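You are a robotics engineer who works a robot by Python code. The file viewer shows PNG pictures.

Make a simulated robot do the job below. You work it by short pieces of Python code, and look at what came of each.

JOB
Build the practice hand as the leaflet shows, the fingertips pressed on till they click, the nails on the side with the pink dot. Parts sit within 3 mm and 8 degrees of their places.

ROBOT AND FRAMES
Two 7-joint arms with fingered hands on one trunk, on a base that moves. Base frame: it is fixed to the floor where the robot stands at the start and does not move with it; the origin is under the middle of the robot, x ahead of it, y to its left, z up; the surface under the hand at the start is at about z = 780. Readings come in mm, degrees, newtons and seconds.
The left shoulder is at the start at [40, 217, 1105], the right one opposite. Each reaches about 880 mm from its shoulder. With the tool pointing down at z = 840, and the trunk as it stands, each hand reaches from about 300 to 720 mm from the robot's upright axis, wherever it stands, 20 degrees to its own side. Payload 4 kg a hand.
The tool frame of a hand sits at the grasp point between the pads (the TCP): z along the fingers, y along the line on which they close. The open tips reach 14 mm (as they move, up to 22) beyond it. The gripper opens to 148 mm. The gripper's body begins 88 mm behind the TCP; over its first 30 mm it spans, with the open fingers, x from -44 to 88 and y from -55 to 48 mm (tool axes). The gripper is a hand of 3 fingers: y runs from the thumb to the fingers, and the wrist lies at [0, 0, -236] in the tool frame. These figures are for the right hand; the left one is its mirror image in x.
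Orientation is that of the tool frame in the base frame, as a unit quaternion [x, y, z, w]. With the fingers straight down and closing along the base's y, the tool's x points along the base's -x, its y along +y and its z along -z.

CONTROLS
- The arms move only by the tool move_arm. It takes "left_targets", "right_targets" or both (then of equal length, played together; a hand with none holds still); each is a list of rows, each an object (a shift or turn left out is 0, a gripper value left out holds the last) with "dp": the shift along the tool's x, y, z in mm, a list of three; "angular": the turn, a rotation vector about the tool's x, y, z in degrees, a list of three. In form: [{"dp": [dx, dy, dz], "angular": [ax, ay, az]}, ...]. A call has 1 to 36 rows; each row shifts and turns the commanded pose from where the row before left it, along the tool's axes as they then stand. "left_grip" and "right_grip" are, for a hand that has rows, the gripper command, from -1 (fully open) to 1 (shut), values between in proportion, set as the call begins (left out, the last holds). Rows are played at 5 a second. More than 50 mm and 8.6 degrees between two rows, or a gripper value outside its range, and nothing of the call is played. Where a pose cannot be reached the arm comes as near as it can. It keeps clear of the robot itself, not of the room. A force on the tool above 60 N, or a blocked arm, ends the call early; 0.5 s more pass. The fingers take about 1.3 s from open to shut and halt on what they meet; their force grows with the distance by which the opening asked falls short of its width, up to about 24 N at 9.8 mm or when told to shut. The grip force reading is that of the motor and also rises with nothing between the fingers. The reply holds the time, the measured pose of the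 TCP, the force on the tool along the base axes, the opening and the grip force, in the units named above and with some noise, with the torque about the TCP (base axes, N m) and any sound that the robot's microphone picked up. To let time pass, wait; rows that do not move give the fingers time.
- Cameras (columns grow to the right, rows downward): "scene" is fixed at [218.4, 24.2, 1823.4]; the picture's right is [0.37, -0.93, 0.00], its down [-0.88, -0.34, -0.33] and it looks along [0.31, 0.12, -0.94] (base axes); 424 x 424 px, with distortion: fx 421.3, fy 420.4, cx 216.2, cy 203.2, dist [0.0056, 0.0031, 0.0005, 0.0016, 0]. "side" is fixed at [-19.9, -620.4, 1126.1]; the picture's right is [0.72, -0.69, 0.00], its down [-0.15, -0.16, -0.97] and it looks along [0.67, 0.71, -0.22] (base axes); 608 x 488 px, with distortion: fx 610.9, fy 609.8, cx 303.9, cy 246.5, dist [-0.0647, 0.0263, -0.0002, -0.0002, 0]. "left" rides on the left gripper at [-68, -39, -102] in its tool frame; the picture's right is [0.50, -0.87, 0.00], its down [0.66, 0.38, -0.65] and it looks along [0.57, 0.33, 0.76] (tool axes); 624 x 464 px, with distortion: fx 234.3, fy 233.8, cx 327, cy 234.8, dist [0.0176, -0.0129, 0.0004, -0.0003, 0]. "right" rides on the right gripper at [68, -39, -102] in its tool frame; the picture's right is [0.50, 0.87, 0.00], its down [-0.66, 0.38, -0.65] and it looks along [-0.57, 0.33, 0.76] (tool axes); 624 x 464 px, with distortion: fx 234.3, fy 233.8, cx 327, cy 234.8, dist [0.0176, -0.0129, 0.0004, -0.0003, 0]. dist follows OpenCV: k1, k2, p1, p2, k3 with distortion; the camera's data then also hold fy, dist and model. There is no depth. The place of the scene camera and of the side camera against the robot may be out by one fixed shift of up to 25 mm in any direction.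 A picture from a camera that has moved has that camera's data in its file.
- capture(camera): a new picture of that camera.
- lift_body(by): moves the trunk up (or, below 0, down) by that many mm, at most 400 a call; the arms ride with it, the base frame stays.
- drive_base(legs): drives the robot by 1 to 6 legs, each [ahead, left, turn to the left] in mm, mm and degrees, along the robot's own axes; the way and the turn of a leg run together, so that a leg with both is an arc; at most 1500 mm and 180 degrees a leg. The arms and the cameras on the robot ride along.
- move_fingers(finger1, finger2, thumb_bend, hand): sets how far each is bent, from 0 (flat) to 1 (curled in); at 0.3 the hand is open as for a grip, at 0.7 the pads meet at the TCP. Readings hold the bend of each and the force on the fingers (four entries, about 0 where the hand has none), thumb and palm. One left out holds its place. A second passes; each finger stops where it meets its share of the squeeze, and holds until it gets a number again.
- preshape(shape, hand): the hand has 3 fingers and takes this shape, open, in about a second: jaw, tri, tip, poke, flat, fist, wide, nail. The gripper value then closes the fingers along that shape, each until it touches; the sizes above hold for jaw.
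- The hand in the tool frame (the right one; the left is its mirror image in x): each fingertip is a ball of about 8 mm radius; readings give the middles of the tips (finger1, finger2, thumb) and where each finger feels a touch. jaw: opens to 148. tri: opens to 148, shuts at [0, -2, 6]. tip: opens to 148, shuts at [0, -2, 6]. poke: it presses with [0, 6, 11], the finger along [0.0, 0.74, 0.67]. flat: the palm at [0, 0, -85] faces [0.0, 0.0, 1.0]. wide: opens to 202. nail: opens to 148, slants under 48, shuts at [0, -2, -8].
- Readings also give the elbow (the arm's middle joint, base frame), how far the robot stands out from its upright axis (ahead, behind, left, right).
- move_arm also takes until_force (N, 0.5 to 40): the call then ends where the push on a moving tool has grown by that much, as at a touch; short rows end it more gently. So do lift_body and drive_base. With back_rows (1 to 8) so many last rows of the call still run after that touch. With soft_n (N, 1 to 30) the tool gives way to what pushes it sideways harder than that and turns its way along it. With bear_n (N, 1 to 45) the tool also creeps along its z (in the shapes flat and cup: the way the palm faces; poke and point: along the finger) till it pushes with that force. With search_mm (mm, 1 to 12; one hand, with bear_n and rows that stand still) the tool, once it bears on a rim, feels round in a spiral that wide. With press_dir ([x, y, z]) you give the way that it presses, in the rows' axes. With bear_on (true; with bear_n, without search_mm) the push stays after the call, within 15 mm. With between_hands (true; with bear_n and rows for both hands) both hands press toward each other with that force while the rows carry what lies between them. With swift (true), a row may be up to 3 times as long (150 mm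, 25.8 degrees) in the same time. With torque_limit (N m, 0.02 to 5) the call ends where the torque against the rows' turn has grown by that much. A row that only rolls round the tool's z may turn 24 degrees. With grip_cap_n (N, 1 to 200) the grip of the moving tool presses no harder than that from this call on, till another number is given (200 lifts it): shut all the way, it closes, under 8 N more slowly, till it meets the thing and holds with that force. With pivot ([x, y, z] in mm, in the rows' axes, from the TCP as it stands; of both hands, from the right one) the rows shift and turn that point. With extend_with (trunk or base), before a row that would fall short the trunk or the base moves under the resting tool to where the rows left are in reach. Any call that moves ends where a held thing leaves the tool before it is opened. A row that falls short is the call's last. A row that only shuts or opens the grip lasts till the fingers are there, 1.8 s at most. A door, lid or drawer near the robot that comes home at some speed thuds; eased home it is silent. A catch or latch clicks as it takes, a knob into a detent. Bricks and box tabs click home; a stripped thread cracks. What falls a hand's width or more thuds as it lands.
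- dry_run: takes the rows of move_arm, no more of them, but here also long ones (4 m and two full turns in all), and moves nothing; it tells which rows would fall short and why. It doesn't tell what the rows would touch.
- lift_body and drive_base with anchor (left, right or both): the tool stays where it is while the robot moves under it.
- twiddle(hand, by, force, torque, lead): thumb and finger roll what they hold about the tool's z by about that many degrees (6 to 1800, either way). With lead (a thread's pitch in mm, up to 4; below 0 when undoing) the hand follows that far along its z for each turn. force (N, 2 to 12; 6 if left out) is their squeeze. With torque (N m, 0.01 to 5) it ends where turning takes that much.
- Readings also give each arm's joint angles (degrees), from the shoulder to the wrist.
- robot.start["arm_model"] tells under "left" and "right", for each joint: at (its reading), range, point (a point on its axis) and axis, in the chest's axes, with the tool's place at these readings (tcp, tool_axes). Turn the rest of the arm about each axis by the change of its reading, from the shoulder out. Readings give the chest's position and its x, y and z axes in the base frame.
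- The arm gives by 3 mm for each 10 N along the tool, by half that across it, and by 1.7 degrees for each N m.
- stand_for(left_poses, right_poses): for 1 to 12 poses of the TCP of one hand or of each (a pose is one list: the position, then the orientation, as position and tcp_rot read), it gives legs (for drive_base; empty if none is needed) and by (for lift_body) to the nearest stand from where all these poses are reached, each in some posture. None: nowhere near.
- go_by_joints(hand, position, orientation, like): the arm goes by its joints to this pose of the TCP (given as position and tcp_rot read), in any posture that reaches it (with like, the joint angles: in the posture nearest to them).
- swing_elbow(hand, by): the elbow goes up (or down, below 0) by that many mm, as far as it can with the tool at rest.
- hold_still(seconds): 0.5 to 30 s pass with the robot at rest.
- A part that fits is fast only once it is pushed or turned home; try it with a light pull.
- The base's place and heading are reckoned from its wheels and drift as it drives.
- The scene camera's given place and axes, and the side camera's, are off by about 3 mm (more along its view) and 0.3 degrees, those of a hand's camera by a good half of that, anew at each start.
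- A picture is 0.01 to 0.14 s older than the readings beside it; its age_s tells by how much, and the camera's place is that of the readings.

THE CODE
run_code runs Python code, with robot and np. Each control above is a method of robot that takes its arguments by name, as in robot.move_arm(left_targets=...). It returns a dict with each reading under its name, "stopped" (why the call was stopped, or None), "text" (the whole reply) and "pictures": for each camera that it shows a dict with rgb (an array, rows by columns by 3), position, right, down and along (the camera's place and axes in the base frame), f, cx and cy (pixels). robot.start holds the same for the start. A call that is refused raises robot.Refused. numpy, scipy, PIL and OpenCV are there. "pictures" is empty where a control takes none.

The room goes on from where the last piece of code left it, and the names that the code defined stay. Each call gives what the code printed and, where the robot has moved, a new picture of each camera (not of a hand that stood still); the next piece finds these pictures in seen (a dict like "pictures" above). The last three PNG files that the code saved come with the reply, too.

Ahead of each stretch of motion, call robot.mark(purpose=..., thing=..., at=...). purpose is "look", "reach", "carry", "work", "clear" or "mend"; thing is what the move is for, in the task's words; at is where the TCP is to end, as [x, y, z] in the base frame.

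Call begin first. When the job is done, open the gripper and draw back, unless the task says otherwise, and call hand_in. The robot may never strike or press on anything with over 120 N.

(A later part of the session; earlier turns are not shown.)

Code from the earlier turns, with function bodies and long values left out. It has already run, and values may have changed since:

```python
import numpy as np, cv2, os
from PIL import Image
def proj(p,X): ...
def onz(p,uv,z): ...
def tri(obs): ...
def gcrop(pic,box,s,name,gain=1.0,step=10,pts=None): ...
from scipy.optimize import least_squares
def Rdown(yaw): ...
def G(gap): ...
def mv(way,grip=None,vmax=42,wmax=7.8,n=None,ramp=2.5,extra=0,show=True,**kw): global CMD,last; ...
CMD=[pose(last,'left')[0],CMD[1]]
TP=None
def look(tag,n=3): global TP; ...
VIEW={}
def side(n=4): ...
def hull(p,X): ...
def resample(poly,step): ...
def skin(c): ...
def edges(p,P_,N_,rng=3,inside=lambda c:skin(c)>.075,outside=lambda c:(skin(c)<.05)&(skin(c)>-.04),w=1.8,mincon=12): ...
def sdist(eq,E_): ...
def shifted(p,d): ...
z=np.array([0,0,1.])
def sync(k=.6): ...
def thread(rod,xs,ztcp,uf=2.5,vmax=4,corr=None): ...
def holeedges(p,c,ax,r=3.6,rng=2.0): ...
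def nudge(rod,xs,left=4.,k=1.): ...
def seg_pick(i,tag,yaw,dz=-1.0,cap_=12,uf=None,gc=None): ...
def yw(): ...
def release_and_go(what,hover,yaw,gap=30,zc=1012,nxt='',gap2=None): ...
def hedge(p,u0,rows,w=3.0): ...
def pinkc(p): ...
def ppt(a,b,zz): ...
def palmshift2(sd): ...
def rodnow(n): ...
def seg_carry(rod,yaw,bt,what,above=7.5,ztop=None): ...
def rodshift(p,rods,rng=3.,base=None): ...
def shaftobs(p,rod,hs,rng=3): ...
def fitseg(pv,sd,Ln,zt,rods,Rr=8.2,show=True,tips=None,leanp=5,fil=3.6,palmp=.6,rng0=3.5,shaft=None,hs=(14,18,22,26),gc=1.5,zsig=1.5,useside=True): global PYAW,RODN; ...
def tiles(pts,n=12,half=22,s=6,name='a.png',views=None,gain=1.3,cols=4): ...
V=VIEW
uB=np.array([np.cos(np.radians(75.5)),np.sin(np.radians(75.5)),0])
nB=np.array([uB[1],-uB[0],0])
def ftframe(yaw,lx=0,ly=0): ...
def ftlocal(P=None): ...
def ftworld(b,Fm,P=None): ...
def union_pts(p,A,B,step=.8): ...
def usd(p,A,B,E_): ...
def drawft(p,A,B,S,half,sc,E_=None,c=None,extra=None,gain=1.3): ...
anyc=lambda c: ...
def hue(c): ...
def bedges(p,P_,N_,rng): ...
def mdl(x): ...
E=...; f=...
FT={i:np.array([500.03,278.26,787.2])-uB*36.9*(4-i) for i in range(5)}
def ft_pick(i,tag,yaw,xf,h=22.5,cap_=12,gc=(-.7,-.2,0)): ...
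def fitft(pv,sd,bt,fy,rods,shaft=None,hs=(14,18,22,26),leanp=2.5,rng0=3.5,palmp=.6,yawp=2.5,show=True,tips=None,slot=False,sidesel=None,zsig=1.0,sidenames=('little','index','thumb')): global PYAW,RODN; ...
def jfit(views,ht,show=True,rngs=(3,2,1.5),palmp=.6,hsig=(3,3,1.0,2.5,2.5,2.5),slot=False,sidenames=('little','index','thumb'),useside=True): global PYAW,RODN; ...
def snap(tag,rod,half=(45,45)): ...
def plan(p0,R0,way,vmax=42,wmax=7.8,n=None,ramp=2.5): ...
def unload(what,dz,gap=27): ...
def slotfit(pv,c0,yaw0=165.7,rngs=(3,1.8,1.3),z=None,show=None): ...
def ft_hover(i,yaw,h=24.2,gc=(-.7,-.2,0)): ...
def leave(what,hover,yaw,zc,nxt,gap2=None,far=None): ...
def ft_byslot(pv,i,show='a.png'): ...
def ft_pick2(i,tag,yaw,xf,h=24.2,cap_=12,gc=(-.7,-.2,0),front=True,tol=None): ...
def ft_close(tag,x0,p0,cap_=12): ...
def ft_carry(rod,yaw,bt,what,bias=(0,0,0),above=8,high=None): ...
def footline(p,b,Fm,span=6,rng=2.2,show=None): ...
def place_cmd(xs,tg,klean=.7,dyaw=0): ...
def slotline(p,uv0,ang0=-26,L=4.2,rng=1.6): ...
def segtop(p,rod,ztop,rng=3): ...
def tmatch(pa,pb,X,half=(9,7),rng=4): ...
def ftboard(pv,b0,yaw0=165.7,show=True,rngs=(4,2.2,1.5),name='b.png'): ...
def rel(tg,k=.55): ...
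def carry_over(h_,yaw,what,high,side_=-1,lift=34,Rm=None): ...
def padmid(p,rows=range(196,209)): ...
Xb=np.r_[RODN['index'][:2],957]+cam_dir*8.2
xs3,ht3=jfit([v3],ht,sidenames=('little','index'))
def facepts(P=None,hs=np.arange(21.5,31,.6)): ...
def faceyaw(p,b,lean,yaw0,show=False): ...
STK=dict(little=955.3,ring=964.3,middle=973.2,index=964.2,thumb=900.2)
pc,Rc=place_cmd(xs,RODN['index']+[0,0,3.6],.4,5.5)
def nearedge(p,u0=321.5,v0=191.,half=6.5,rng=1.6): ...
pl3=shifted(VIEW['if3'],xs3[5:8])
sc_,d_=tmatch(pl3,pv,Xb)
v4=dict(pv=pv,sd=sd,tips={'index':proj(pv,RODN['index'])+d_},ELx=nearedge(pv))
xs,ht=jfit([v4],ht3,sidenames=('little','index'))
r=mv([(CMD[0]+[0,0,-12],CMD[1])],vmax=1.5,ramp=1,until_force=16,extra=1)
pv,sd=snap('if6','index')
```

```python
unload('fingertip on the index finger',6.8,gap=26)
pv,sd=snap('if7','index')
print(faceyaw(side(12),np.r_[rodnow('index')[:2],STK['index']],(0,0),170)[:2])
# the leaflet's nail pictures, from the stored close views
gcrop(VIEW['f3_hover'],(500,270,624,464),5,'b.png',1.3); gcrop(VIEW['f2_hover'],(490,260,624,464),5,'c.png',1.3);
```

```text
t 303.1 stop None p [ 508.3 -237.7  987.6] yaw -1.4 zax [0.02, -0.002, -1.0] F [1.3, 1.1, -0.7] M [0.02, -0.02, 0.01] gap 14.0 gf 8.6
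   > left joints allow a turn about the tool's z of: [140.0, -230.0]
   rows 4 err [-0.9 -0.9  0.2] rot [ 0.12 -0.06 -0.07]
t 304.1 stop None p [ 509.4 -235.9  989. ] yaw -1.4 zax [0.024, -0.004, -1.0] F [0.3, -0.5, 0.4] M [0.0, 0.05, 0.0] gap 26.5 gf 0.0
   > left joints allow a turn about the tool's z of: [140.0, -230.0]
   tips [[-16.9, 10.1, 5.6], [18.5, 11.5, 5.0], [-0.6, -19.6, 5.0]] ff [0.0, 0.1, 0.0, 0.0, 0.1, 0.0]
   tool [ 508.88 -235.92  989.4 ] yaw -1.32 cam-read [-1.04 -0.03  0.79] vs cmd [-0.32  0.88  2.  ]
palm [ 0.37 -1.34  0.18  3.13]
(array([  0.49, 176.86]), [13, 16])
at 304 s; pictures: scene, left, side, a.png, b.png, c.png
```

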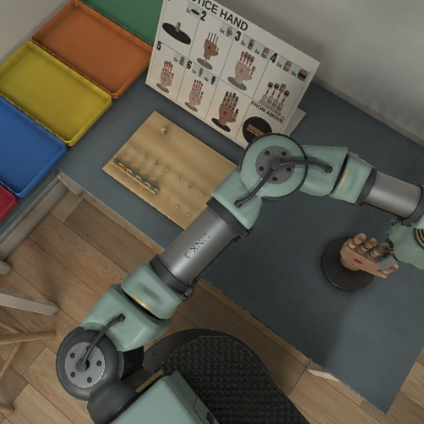

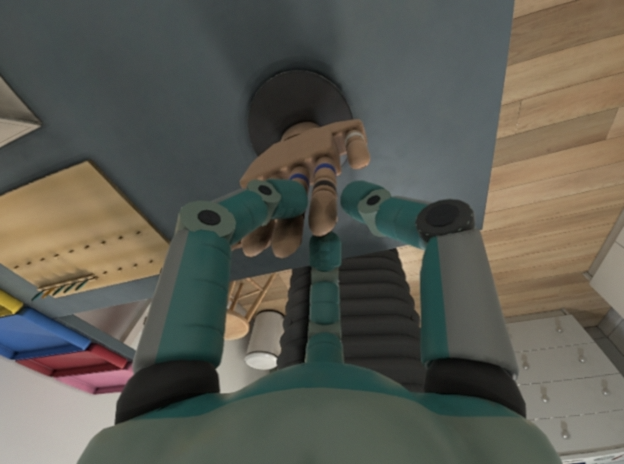

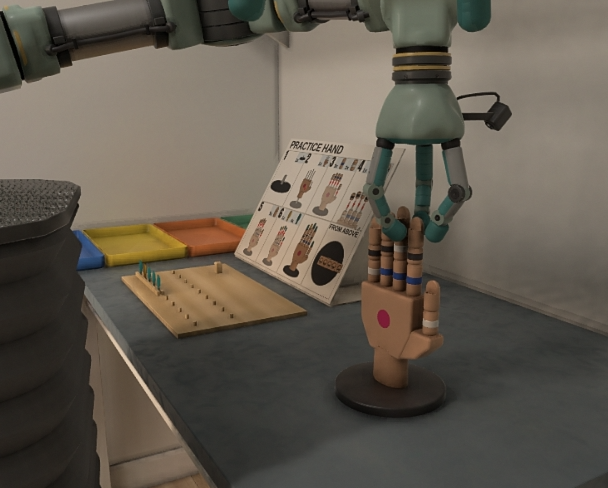

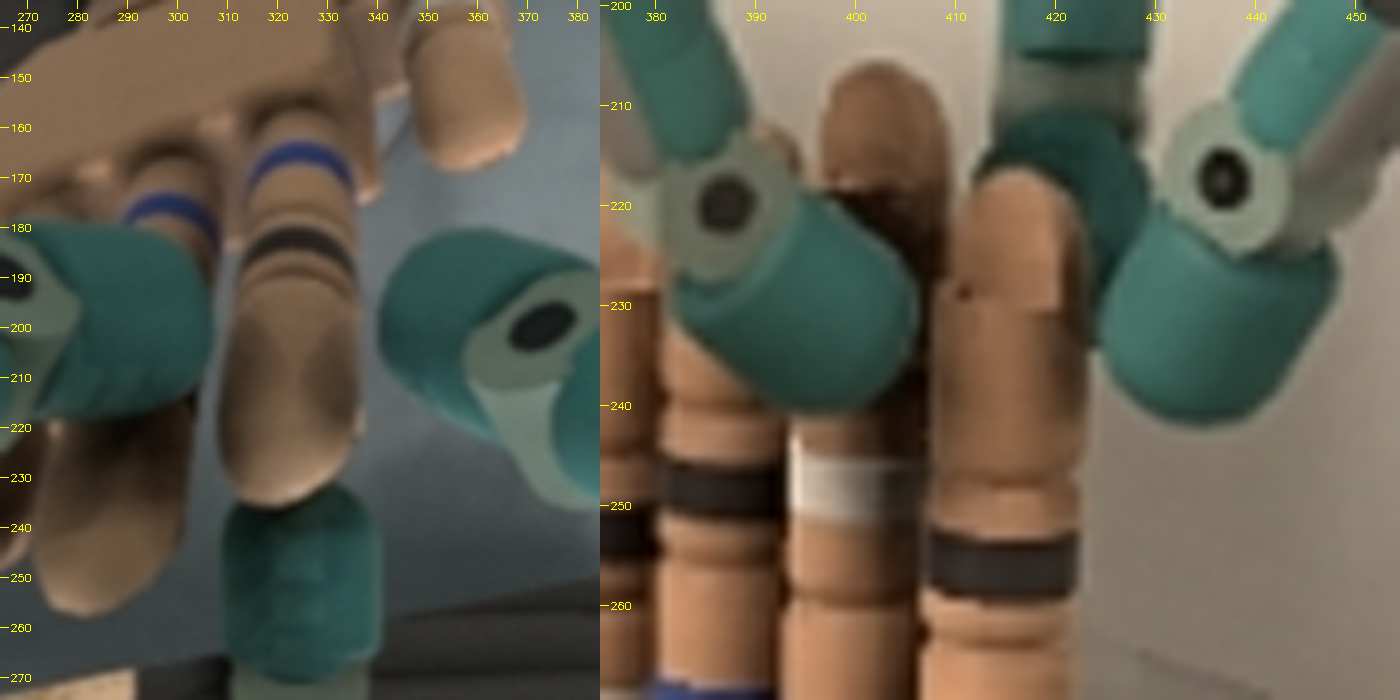

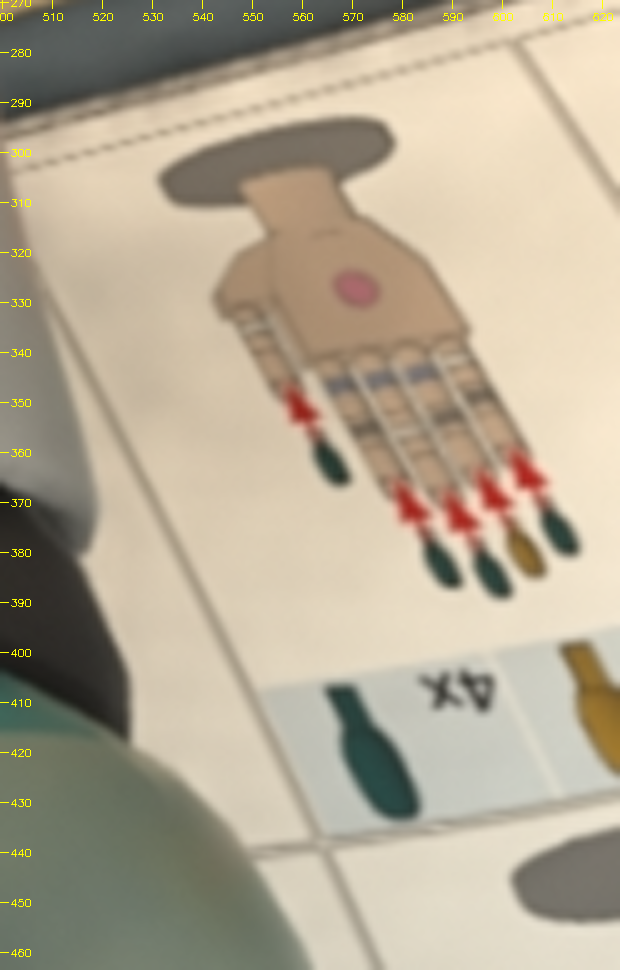

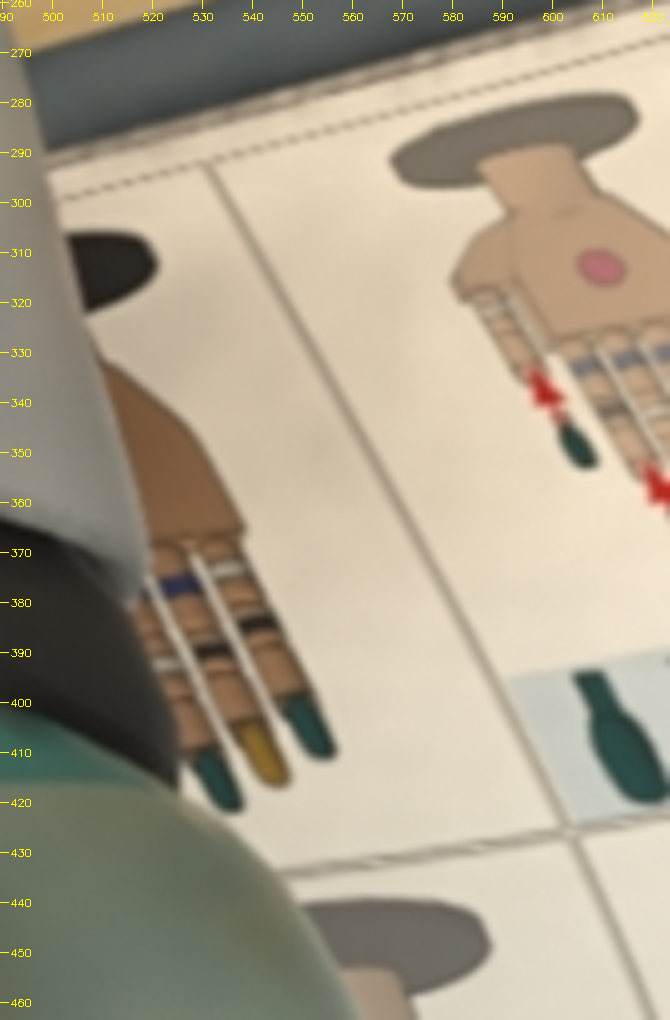

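```python
def planeview(p,o,eu,ev,ur,vr,s=12,gain=1.4,grid=5):
    U,Vv=np.meshgrid(np.arange(ur[0],ur[1],1/s),np.arange(vr[1],vr[0],-1/s)); X=o+U[...,None]*eu+Vv[...,None]*ev; uv=proj(p,X).astype(np.float32)
    im=np.clip(cv2.remap(p.get('frgb',p['rgb']).astype(np.float32),uv[...,0],uv[...,1],cv2.INTER_CUBIC)*gain,0,255).astype(np.uint8); im=np.ascontiguousarray(im)
    for u in range(int(np.ceil(ur[0]/grid))*grid,int(ur[1]),grid): x=int((u-ur[0])*s); cv2.line(im,(x,0),(x,7),(255,255,0),1); cv2.putText(im,str(u),(x-6,18),0,.35,(255,0,0),1)
    for v in range(int(np.ceil(vr[0]/grid))*grid,int(vr[1]),grid): y=int((vr[1]-v)*s); cv2.line(im,(0,y),(7,y),(255,255,0),1); cv2.putText(im,str(v),(9,y+4),0,.35,(255,0,0),1)
    return im
# rack: corners of the top near the n0 end and the n4 end
print('front rail top, outer corner at n0 end',tri([(V['s1_grip8'],(97.5,59)),(V['f4_hover'],(364,162.3))]))
for zz in(793,794,795,796):
    q=[onz(V['s1_grip8'],c,zz) for c in[(320,58.5),(320,72),(320,80),(320,93.3)]]; q2=[onz(V['s5_low'],c,zz) for c in[(139.5,35),(154.2,35),(160.2,35),(173,35)]]
    print(zz,[(round(float((a-FT[4])@nB),1)) for a in q],[(round(float((a-FT[4])@nB),1)) for a in q2])
O=FT[4]*[1,1,0]+[0,0,787.2]
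ims=[]
for k,u0 in(('s5_low',44),('s4_low',75),('s3_low',137),('f4_hover',75),('s1_hover',44),('f3_hover',44)):
    ims.append(planeview(V[k],O+uB*u0,uB,z,(-11,11),(0,40),s=11))
Image.fromarray(np.hstack(ims)).save('a.png')
```

```text
front rail top, outer corner at n0 end (array([499.04, 306.68, 794.12]), [0.4, 0.4])
793 [-8.5, -3.8, -0.9, 4.2] [-10.1, -4.1, -1.7, 3.4]
794 [-8.6, -3.9, -1.0, 4.0] [-9.5, -3.6, -1.2, 3.9]
795 [-8.6, -4.0, -1.2, 3.8] [-8.9, -3.0, -0.7, 4.4]
796 [-8.7, -4.1, -1.3, 3.7] [-8.3, -2.5, -0.1, 4.9]
at 304 s; pictures: a.png
```

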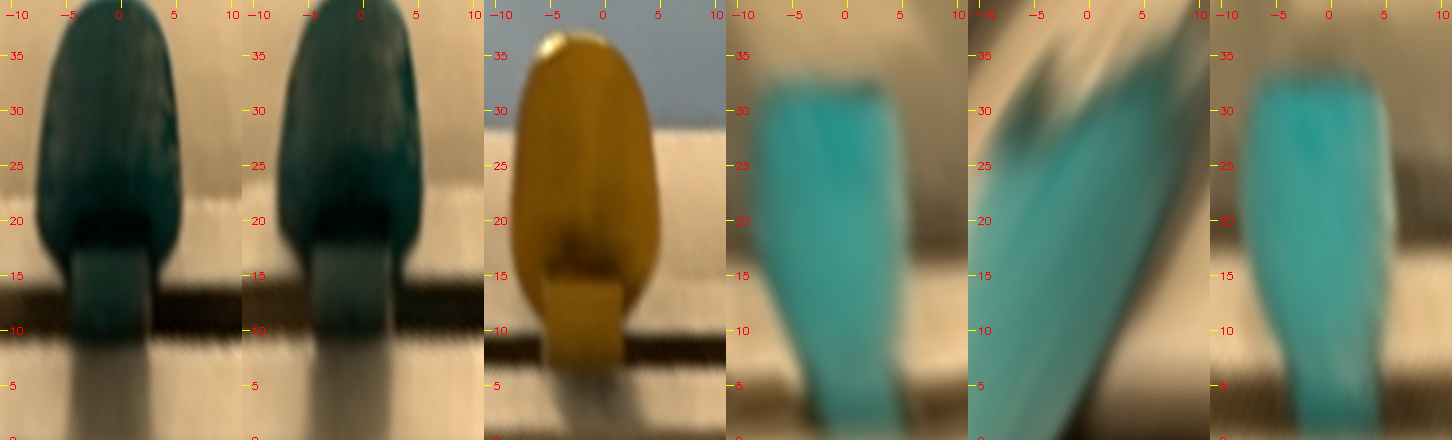

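```python
NP=dict(H=34.5,hb=10.,hm=18.,W=6.3,pt=2.6,pb=2.6,k=.06,f0=1.0,kl=0.,sw=3.3,st=1.1,hs=13.)
def naillocal(P=None):
    P=P or NP; out=[]
    for ph in np.radians(np.arange(-90,90.1,7.5)):
        up=ph>=0; p_=P['pt'] if up else P['pb']; w=P['W']*max(np.cos(ph),0)**(2/p_); h=P['hm']+(P['H']-P['hm'] if up else P['hb']-P['hm'])*abs(np.sin(ph))**(2/p_)
        for t in(-1,-.75,-.4,0,.4,.75,1):
            s_=t*w; f=P['f0']-P['k']*s_**2-P['kl']*((h-P['hm'])/16)**2
            out+=[[f+.35,s_,h],[f-.35,s_,h]]
    St=np.array([[i*P['st'],j*P['sw'],h] for h in(0,P['hs']) for i,j in((1,1),(1,-1),(-1,-1),(-1,1))])
    return np.array(out),St
def nailworld(b,Fm,P=None): return [X@Fm.T+b for X in naillocal(P)]
teal=lambda c:skin(c)<-.02; wood=lambda c:skin(c)>.02
def drawn(p,A,B,half,sc,E_=None,c=None,extra=None,gain=1.4):
    c=(proj(p,A.mean(0)) if c is None else np.array(c)).astype(int); c[0]=np.clip(c[0],half[0],p['rgb'].shape[1]-half[0]); c[1]=max(c[1],half[1]); box=(c[0]-half[0],c[1]-half[1],c[0]+half[0],c[1]+half[1])
    im=gcrop(p,box,sc,'tmp.jpg',gain); T_=lambda u:tuple(np.round((np.array(u)-box[:2]+.5)*sc-.5).astype(int).tolist())
    for e in resample(hull(p,A)[0],1.5)[0]: cv2.circle(im,T_(e),1,(0,255,0),-1)
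    for e in proj(p,B): cv2.circle(im,T_(e),2,(255,255,0),-1)
    if E_ is not None:
        for e in E_: cv2.circle(im,T_(e),1,(255,0,0),-1)
    if extra is not None:
        for e in extra: cv2.circle(im,T_(e),1,(255,0,255),-1)
    return im
NB={j:FT[4]+uB*(43+31*j)-2.4*nB for j in range(5)}
obs=[('s5_low',0),('s4_low',1),('s5_hover',0),('s4_low',0),('s3_low',2),('s2_low',4),('f4_hover',1),('f3_low2',0),('f3_low2',1),('f2_low2',0),('f4_low',1),('f4_low',2),('s1_grip8',0),('s1_grip8',1),('s1_grip8',4),('f3_hover',0)]
vs=sorted({k for k,j in obs}); nk=list(NP); nsig=np.array([2,2,3,.5,.5,.7,.04,1,1,.01,.01,.01]); np0=np.array([NP[k] for k in nk])
x=np.r_[np0,43+31*np.arange(5),-2.4,np.zeros(5),np.zeros(3*len(vs))]
def mdl(x,j): 
    Fm=ftframe(165.6,*(nB[:2]*x[18+j])); return nailworld(FT[4]+uB*x[12+j]+nB*x[17],Fm,dict(zip(nk,x[:12])))
for rng in(4,2.2,1.5):
    E={}
    for k,j in obs:
        i=vs.index(k); pl=shifted(V[k],x[23+3*i:26+3*i]); A,B=mdl(x,j); P_,N_=resample(hull(pl,A)[0],2.); m=sdist(hull(pl,B)[1],P_)>1.5
        E[k,j]=edges(pl,P_[m],N_[m],rng=rng,inside=teal,outside=wood)
    def f(x):
        r=[]; M={j:mdl(x,j) for j in(0,1,2,4)}
        for k,j in obs:
            i=vs.index(k); pl=shifted(V[k],x[23+3*i:26+3*i])
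            if len(E[k,j]): r+=list(sdist(hull(pl,M[j][0])[1],E[k,j])/.6)
        return np.r_[r,(x[:12]-np0)/nsig,(x[12:17]-43-31*np.arange(5))/2,(x[17]+2.4)/.3,x[18:23]/1.5,x[23:]/.7]
    s=least_squares(f,x,loss='soft_l1',x_scale='jac',max_nfev=12); x=s.x
    print(dict(zip(nk,x[:12].round(2).tolist())),x[12:23],round(s.cost,1),[len(e) for e in E.values()])
ims=[]
for k,j in obs:
    i=vs.index(k); ims.append(drawn(shifted(V[k],x[23+3*i:26+3*i]),*mdl(x,j),(38,28),4,E[k,j]))
Image.fromarray(np.vstack([np.hstack(ims[i:i+4]) for i in range(0,16,4)])).save('a.png'); xn=x.copy()
```

```text
code145:5: RuntimeWarning: divide by zero encountered in scalar power
  up=ph>=0; p_=P['pt'] if up else P['pb']; w=P['W']*max(np.cos(ph),0)**(2/p_); h=P['hm']+(P['H']-P['hm'] if up else P['hb']-P['hm'])*abs(np.sin(ph))**(2/p_)
code145:11: RuntimeWarning: invalid value encountered in matmul
  def nailworld(b,Fm,P=None): return [X@Fm.T+b for X in naillocal(P)]
code3:12: RuntimeWarning: invalid value encountered in matmul
  c=(X.reshape(-1,3)-p['position'])@camR(p)
Traceback (most recent call last):
  File "code145", line 40, in <module>
    s=least_squares(f,x,loss='soft_l1',x_scale='jac',max_nfev=12); x=s.x
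  File "code145", line 38, in f
    if len(E[k,j]): r+=list(sdist(hull(pl,M[j][0])[1],E[k,j])/.6)
                                  ~~~~^^^^^^^^^^^^
  File "code37", line 17, in hull
    h=ConvexHull(uv); return uv[h.vertices],h.equations
ValueError: Points cannot contain NaN
at 304 s; pictures: none, as the robot has not moved
```

```python
x=np.r_[np0,43+31*np.arange(5),-2.4,np.zeros(5),np.zeros(3*len(vs))]
lo=np.r_[np0-[4,4,6,1.5,1,1.2,.06,2,2,.1,.1,.1],x[12:]-4]; hi=np.r_[np0+[4,4,6,1.5,2,2,.1,2,3,.1,.1,.1],x[12:]+4]
for rng in(4,2.2,1.5):
    E={}
    for k,j in obs:
        i=vs.index(k); pl=shifted(V[k],x[23+3*i:26+3*i]); A,B=mdl(x,j); P_,N_=resample(hull(pl,A)[0],2.); m=sdist(hull(pl,B)[1],P_)>1.5
        E[k,j]=edges(pl,P_[m],N_[m],rng=rng,inside=teal,outside=wood)
    s=least_squares(f,x,loss='soft_l1',x_scale=np.r_[nsig,np.ones(len(x)-12)],max_nfev=12,bounds=(lo,hi)); x=s.x
    print(dict(zip(nk,x[:12].round(2).tolist())),x[12:23],round(s.cost,1),[len(e) for e in E.values()])
ims=[]
for k,j in obs:
    i=vs.index(k); ims.append(drawn(shifted(V[k],x[23+3*i:26+3*i]),*mdl(x,j),(38,28),4,E[k,j]))
Image.fromarray(np.vstack([np.hstack(ims[i:i+4]) for i in range(0,16,4)])).save('a.png'); xn=x.copy()
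```

```text
{'H': 36.25, 'hb': 8.22, 'hm': 19.91, 'W': 6.64, 'pt': 2.82, 'pb': 1.69, 'k': 0.09, 'f0': 1.71, 'kl': 1.23, 'sw': 3.3, 'st': 1.1, 'hs': 13.0} [ 42.64  73.32 104.83 136.   166.43  -2.52  -0.25  -0.49   0.78  -0.    -0.68] 121.6 [58, 47, 18, 39, 26, 33, 24, 40, 42, 26, 1, 35, 22, 22, 26, 23]
{'H': 36.2, 'hb': 7.74, 'hm': 19.8, 'W': 6.62, 'pt': 2.96, 'pb': 1.62, 'k': 0.09, 'f0': 1.94, 'kl': 1.46, 'sw': 3.3, 'st': 1.1, 'hs': 13.0} [ 42.59  73.23 104.89 136.   166.77  -2.46  -0.38  -0.62   0.45   0.    -0.92] 163.3 [61, 51, 38, 41, 28, 32, 25, 49, 59, 60, 1, 44, 38, 24, 33, 27]
{'H': 36.14, 'hb': 7.75, 'hm': 19.67, 'W': 6.62, 'pt': 3.0, 'pb': 1.64, 'k': 0.09, 'f0': 1.99, 'kl': 1.47, 'sw': 3.3, 'st': 1.1, 'hs': 13.0} [ 42.64  73.27 104.8  136.   166.68  -2.47  -0.35  -0.49   0.34   0.    -0.77] 111.1 [61, 48, 36, 41, 28, 32, 23, 48, 57, 57, 2, 44, 35, 20, 27, 30]
at 304 s; pictures: a.png
```

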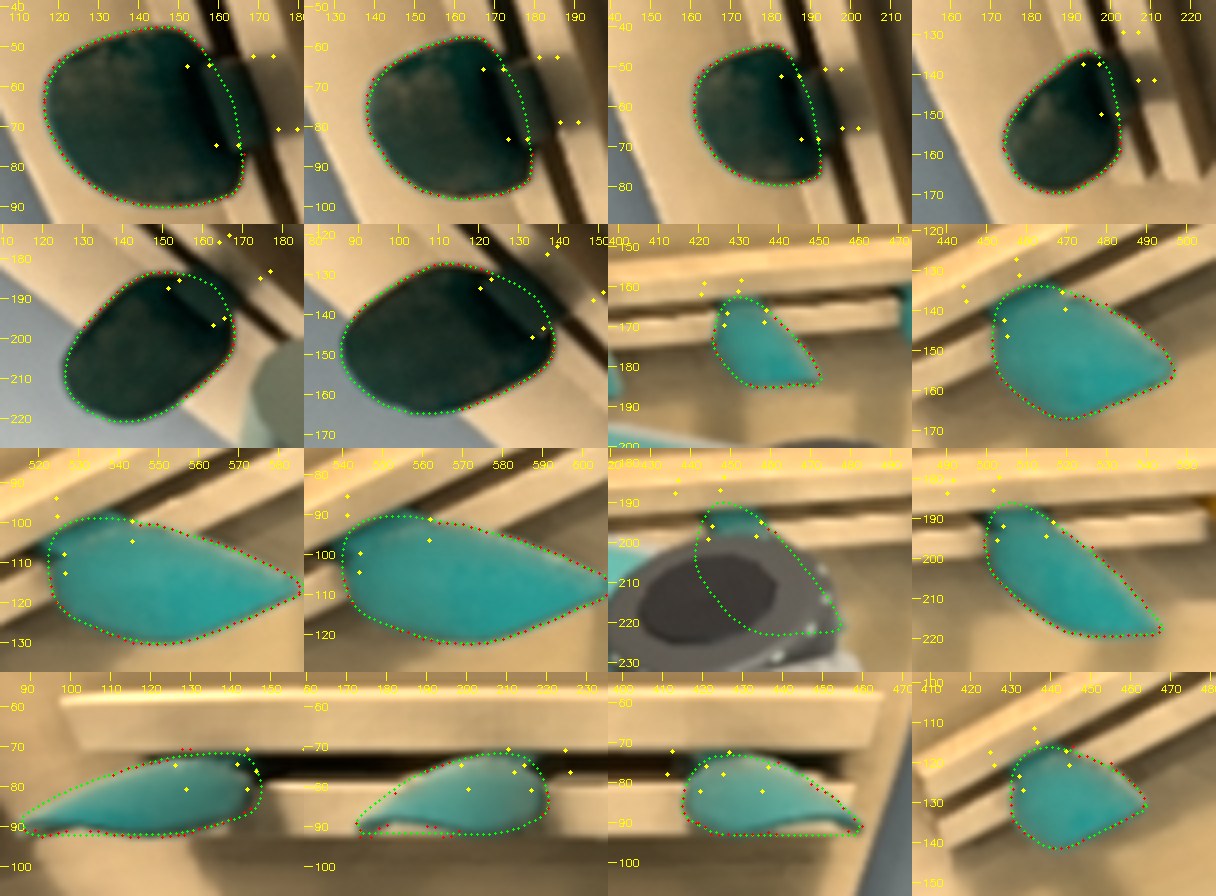

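```python
NP=dict(zip(nk,xn[:12])); NP.update(sw=3.4,st=1.15,hs=12.)
NB={j:FT[4]+uB*(42.5+31.05*j)-2.47*nB for j in range(5)}
for c,zz in (((345.3,72.3),794.3),((362.3,72.3),794.3)): print(((onz(V['s1_grip8'],c,zz)-NB[3])@np.c_[uB,nB]).round(2))
for c,zz in (((156,54),799.3),((164,76.5),799.3),((166.3,52.3),794.3),((173.5,74),794.3)): print(((onz(V['s5_low'],c,zz)-NB[0])@np.c_[uB,nB]).round(2))
BACK=np.array([np.cos(np.radians(30)),np.sin(np.radians(30)),0])   # the finger opposite the camera, in the tool frame
print(Rdown(195.5)@BACK)
def nail_hover(j,yaw=195.5,off=2.0): return NB[j]-Rdown(yaw)@(BACK*off)+[0,0,37.3+23]
r=leave('',nail_hover(0),195.5,1036,'teal nail for the little finger')
pv=look('n0_hover',8)
def nailrack(pv,j,show='a.png',ins=None,rngs=(4,2,1.4)):
    x=np.zeros(2); Fm=ftframe(165.6); B_=lambda x:NB[j]+uB*x[0]+nB*x[1]
    for rng in rngs:
        A,B=nailworld(B_(x),Fm); P_,N_=resample(hull(pv,A)[0],.8); m=sdist(hull(pv,B)[1],P_)>1.
        E=edges(pv,P_[m],N_[m],rng=rng,inside=ins or teal,outside=wood if ins is None else (lambda c:~ins(c)&(skin(c)>.02)))
        s=least_squares(lambda x:np.r_[sdist(hull(pv,nailworld(B_(x),Fm)[0])[1],E)/.5,x/2],x,loss='soft_l1'); x=s.x
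    print('nail',j,'shift u,n',x,'n',len(E),'cost %.1f'%s.cost)
    if show: Image.fromarray(drawn(pv,*nailworld(B_(x),Fm),(45,40),8,E)).save(show)
    return B_(x)
bn=nailrack(pv,0); nailrack(pv,1,show=None); nailrack(pv,2,show=None)
```

```text
[-4.18 -1.44]
[ 3.11 -1.49]
[ 3.9  -0.11]
[-3.63 -0.2 ]
[4.15 1.53]
[-3.34  1.43]
[ 0.97 -0.25  0.  ]
t 311.1 stop None p [508.5 320.9 845.8] yaw -164.5 zax [0.006, -0.001, -1.0] F [-0.3, -0.5, -0.6] M [-0.02, -0.01, -0.03] gap 27.1 gf 0.0
   > left joints allow a turn about the tool's z of: [300.0, -40.0]
   rows 29 err [ 2.16  0.37 -1.7 ] rot [-0.07 -0.36  0.01]
   tool [507.43 320.41 846.12] yaw -164.45 cam-read [-2.14 -0.97  0.63] vs cmd [ 1.08 -0.11 -1.38]
nail 0 shift u,n [-0.21  0.22] n 68 cost 12.6
nail 1 shift u,n [0. 0.] n 0 cost 0.0
nail 2 shift u,n [-0.68  0.17] n 31 cost 8.1
at 311 s; pictures: scene, left, side, a.png
```

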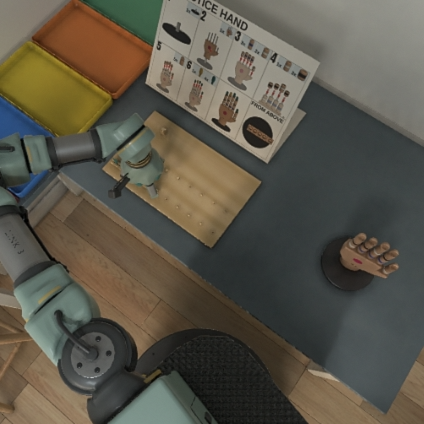

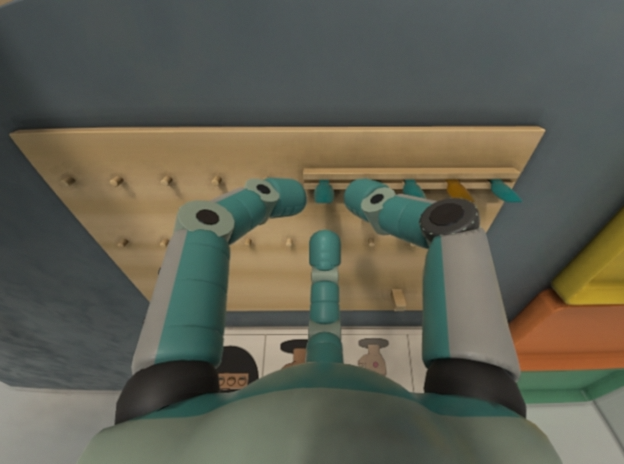

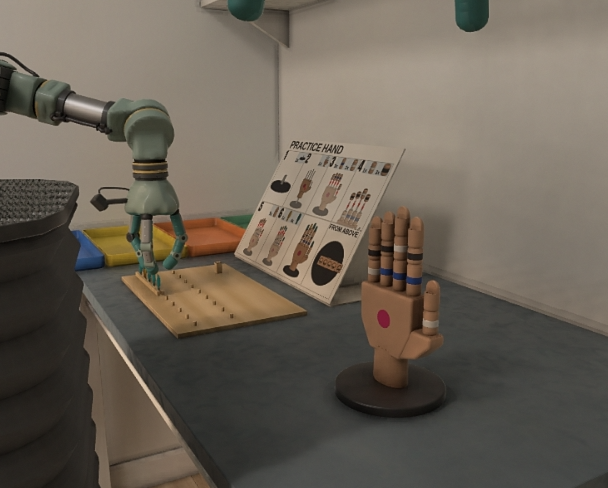

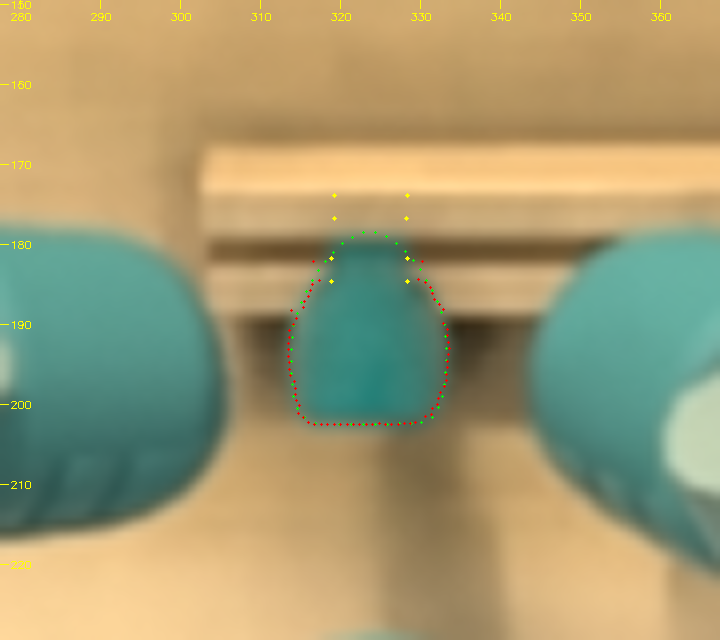

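```python
def nail_down(j,bn,yaw=195.5,h=37.3,off=2.0,ins=None):
    e_=rel(bn-Rdown(yaw)@(BACK*off)+[0,0,h])
    r=mv([(e_+[0,0,12],yaw),(e_,yaw)],vmax=4,ramp=2,until_force=3,grip=G(21))
    p0=look(f'n{j}_low',6)
    if r['stopped']: gcrop(p0,(260,140,390,280),6,'a.png',1.3); raise RuntimeError('touched on the way down')
    b=nailrack(p0,j,ins=ins); d=b-TP[0]; print('nail rel. TCP: along row %.2f back %.2f down %.2f'%(d@uB,d@nB,-d[2])); return b,d
b,d=nail_down(0,bn)
```

```text
t 313.4 stop None p [507.7 320.4 825.2] yaw -164.5 zax [0.006, -0.001, -1.0] F [-0.3, -0.7, -0.5] M [0.0, 0.0, 0.0] gap 21.8 gf 0.1
   > left joints allow a turn about the tool's z of: [300.0, -40.0]
   rows 8 err [ 1.79  0.07 -0.06] rot [-0.07 -0.36  0.01]
   tool [507.69 320.41 825.62] yaw -164.50 cam-read [-0.02  0.02  0.85] vs cmd [1.78 0.08 0.36]
nail 0 shift u,n [1.06 0.57] n 82 cost 22.4
nail rel. TCP: along row 0.83 back 1.24 down 38.42
at 313 s; pictures: scene, left, side, a.png
```

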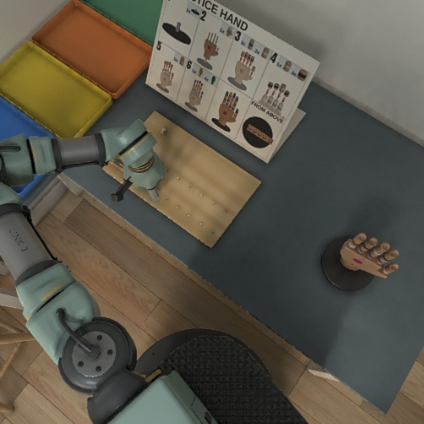

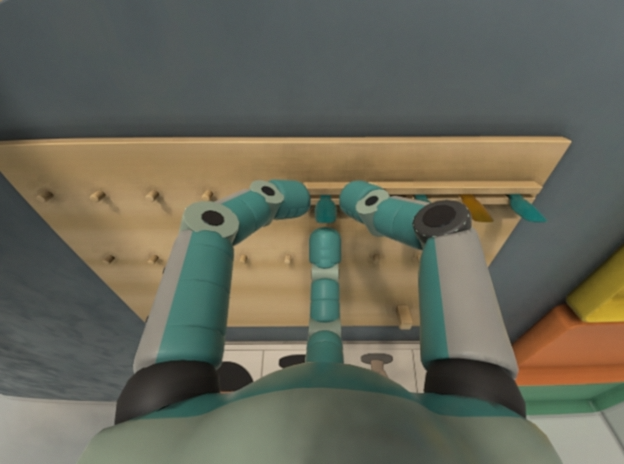

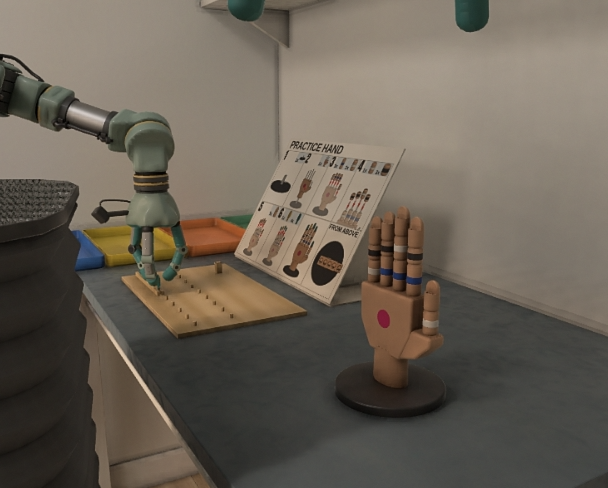

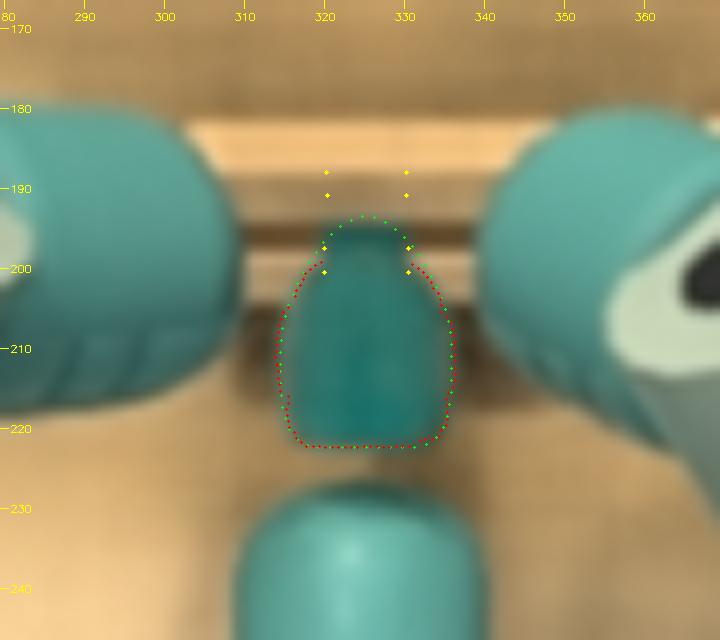

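```python
r=mv([(CMD[0]+[0,0,-1.]-nB*.4,CMD[1])],vmax=2,ramp=1,grip=1.0,grip_cap_n=6,extra=5)
print(r['left_fingertips'],r['left_finger forces'],r['left_touch'])
p1=look('n0_grip',8); sd=side(6)
c=proj(sd,NB[0]+[0,0,25]).astype(int)
Image.fromarray(np.hstack([gcrop(p,(295,175,355,245),9,'tmp.jpg',1.4) for p in(VIEW['n0_low'],p1)]+[gcrop(sd,(c[0]-17,c[1]-22,c[0]+18,c[1]+20),15,'tmp.jpg',1.5)])).save('a.png')
```

```text
t 315.6 stop None p [504.8 319.2 823.3] yaw -164.5 zax [0.006, -0.001, -1.0] F [-0.7, -0.2, 0.7] M [0.02, -0.02, -0.04] gap 2.0 gf 6.5
   > left joints allow a turn about the tool's z of: [300.0, -40.0]
   rows 7 err [-0.72 -1.23 -0.96] rot [-0.07 -0.36  0.01]
[[-7.0, 4.3, 5.0], [7.9, 5.2, 6.5], [0.0, -7.2, 5.0]] [4.1, 5.8, 0.0, 0.0, 5.5, 0.1] [[-2.1, 3.0, 4.8], [3.7, 2.7, 6.1], [1.3, -1.0, 5.2]]
   tool [505.41 319.89 823.88] yaw -164.47 cam-read [1.22 1.38 1.16] vs cmd [-0.12 -0.54 -0.38]
at 316 s; pictures: scene, left, side, a.png
```

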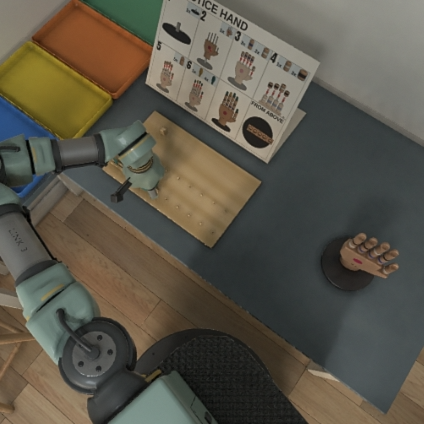

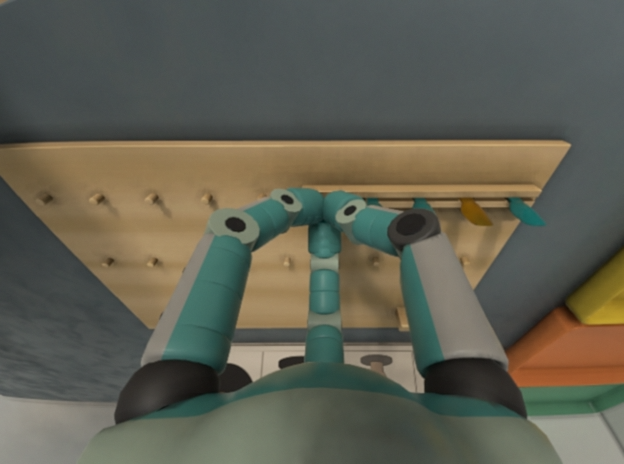

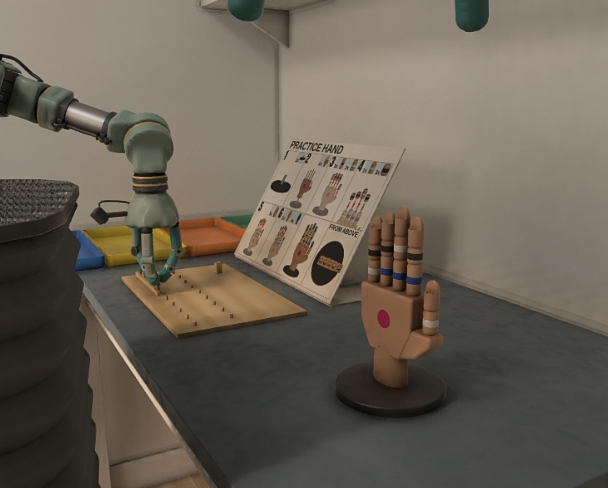

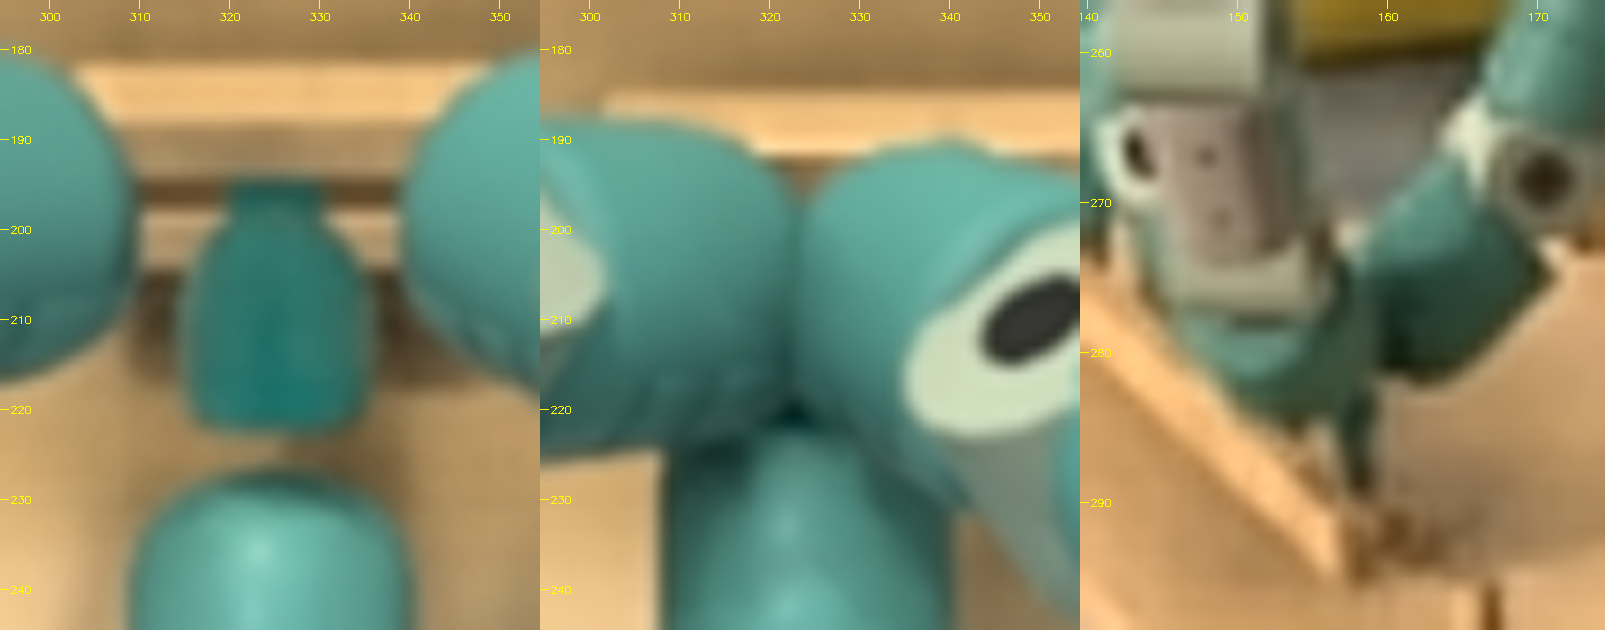

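```python
robot.mark(purpose='carry',thing='teal nail for the little finger',at=[float(CMD[0][0]),float(CMD[0][1]),868.])
r=mv([(CMD[0]+[0,0,12],CMD[1]),(CMD[0]+[0,0,44],CMD[1])],vmax=9,ramp=3)
print(r['left_fingertips'],r['left_finger forces'],r['left_touch'])
p1=look('n0_up',10); sd=side(10); VIEW['n0_up_sd']=sd
c=proj(sd,TP[0]-[0,0,18]).astype(int)
Image.fromarray(np.hstack([gcrop(p1,(303,170,345,225),12,'tmp.jpg',1.4,step=5),gcrop(sd,(c[0]-17,c[1]-22,c[0]+18,c[1]+22),15,'tmp.jpg',1.5)])).save('a.png')
```

```text
t 317.6 stop None p [504.6 320.6 868.5] yaw -164.5 zax [0.006, -0.001, -1.0] F [0.3, -0.2, 0.5] M [0.0, 0.01, -0.03] gap 2.1 gf 6.3
   > left joints allow a turn about the tool's z of: [290.0, -50.0]
   rows 8 err [-0.92  0.17  0.24] rot [-0.07 -0.36  0.01]
[[-7.0, 4.3, 5.0], [7.9, 5.2, 6.5], [0.0, -7.2, 5.0]] [4.5, 6.0, 0.1, 0.0, 5.8, 0.1] [[-1.8, 2.9, 4.8], [2.3, 2.2, 5.8], [0.9, -1.1, 6.1]]
   tool [504.93 320.36 868.49] yaw -164.48 cam-read [ 0.66 -0.48 -0.02] vs cmd [-0.59 -0.07  0.23]
at 318 s; pictures: scene, left, side, a.png
```

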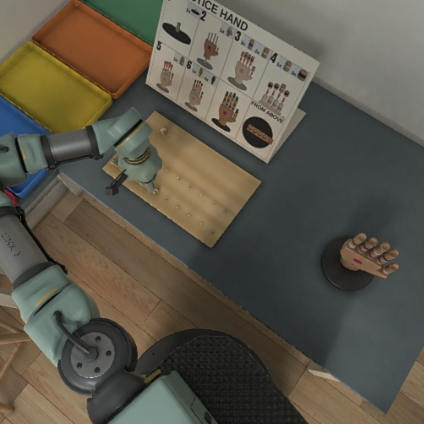

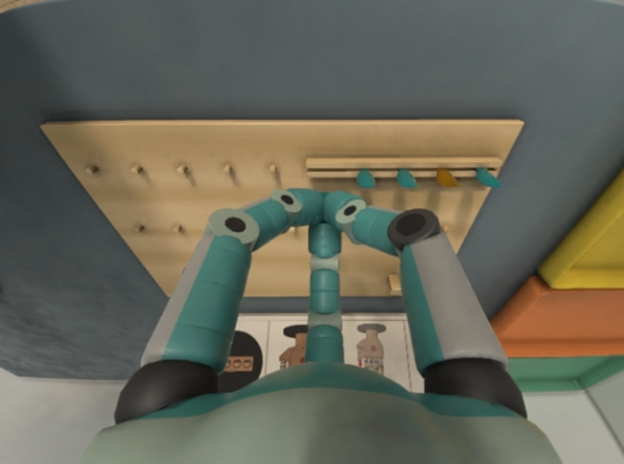

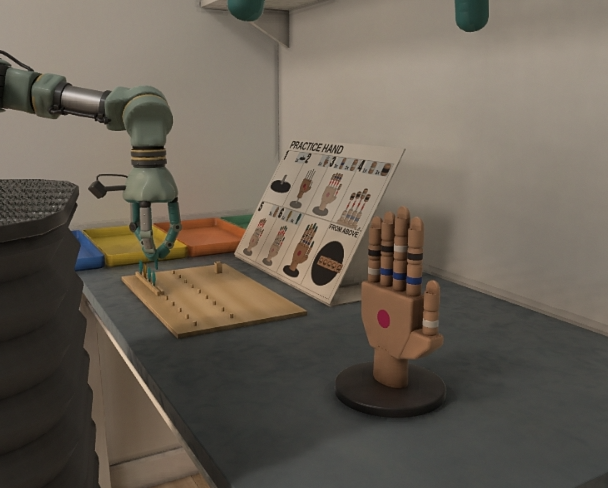

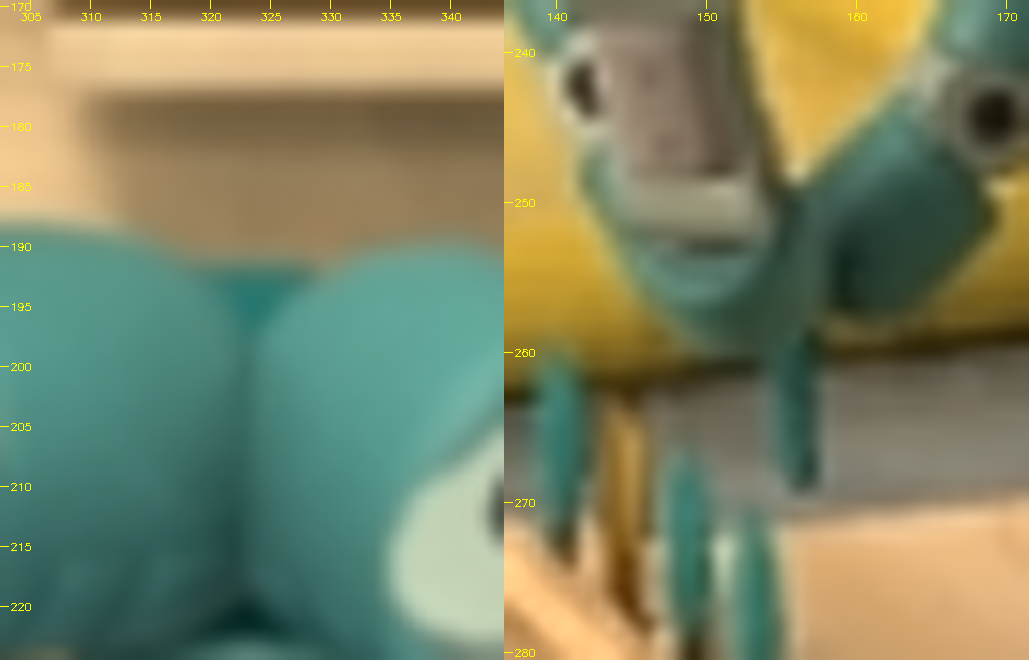

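```python
def frontv(yaw): return np.array([np.cos(np.radians(yaw)),np.sin(np.radians(yaw)),0.])
def slotpos(n,yaw=170.): return np.r_[rodnow(n)[:2],STK[n]+20]+4.08*frontv(yaw)
def nail_carry(n,yaw,nt,what,H=18,high=None):
    sync(1.0); Rm=Rdown(yaw); h_=slotpos(n)+[0,0,H]-Rm@np.array(nt)+frontv(170)*.5
    robot.mark(purpose='carry',thing=what,at=h_.tolist())
    s_=CMD[0].copy(); y0=yw(); dr=h_-s_; dr[2]=0; dr/=np.linalg.norm(dr); F=frontv(170); hi=high or h_[2]+22
    way=[(s_+dr*45+[0,0,75],y0),(np.r_[(h_-dr*130+F*10)[:2],hi+4],yaw),(np.r_[(h_-dr*18+F*5)[:2],hi-10],yaw),(h_,yaw)]
    return mv(way,vmax=46,ramp=4)
ntool=BACK*2.5+[0,0,36.5]
r=nail_carry('little',199.9,ntool,'teal nail on the little finger')
pv=look('ln1',12); sd=side(12); VIEW['ln1_sd']=sd; print(palmshift2(sd)[1])
c=proj(sd,slotpos('little')+[0,0,12]).astype(int)
Image.fromarray(np.hstack([gcrop(pv,(300,160,348,215),13,'tmp.jpg',1.4,step=5),gcrop(sd,(c[0]-20,c[1]-24,c[0]+22,c[1]+20),16,'tmp.jpg',1.5,step=5)[:715]] if False else [gcrop(pv,(300,160,348,215),13,'tmp.jpg',1.4,step=5)[:704],gcrop(sd,(c[0]-20,c[1]-24,c[0]+22,c[1]+20),16,'tmp.jpg',1.5,step=5)])).save('a.png')
gcrop(pv,(200,110,360,230),7,'b.png',1.3);
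```

```text
t 322.4 stop None p [ 513.7 -165.7 1028.4] yaw -160.0 zax [0.002, -0.002, -1.0] F [-0.2, -0.3, 0.0] M [-0.01, 0.02, -0.03] gap 1.7 gf 6.3
   > left joints allow a turn about the tool's z of: [340.0, -30.0]
   rows 17 err [ 1.43  1.98 -1.4 ] rot [-0.09 -0.13  0.14]
   tool [ 514.08 -166.27 1028.32] yaw -160.00 cam-read [ 0.76 -1.14 -0.16] vs cmd [ 1.81  1.41 -1.48]
[ 0.28 -1.31  0.22  2.75]
at 322 s; pictures: scene, left, side, a.png, b.png
```

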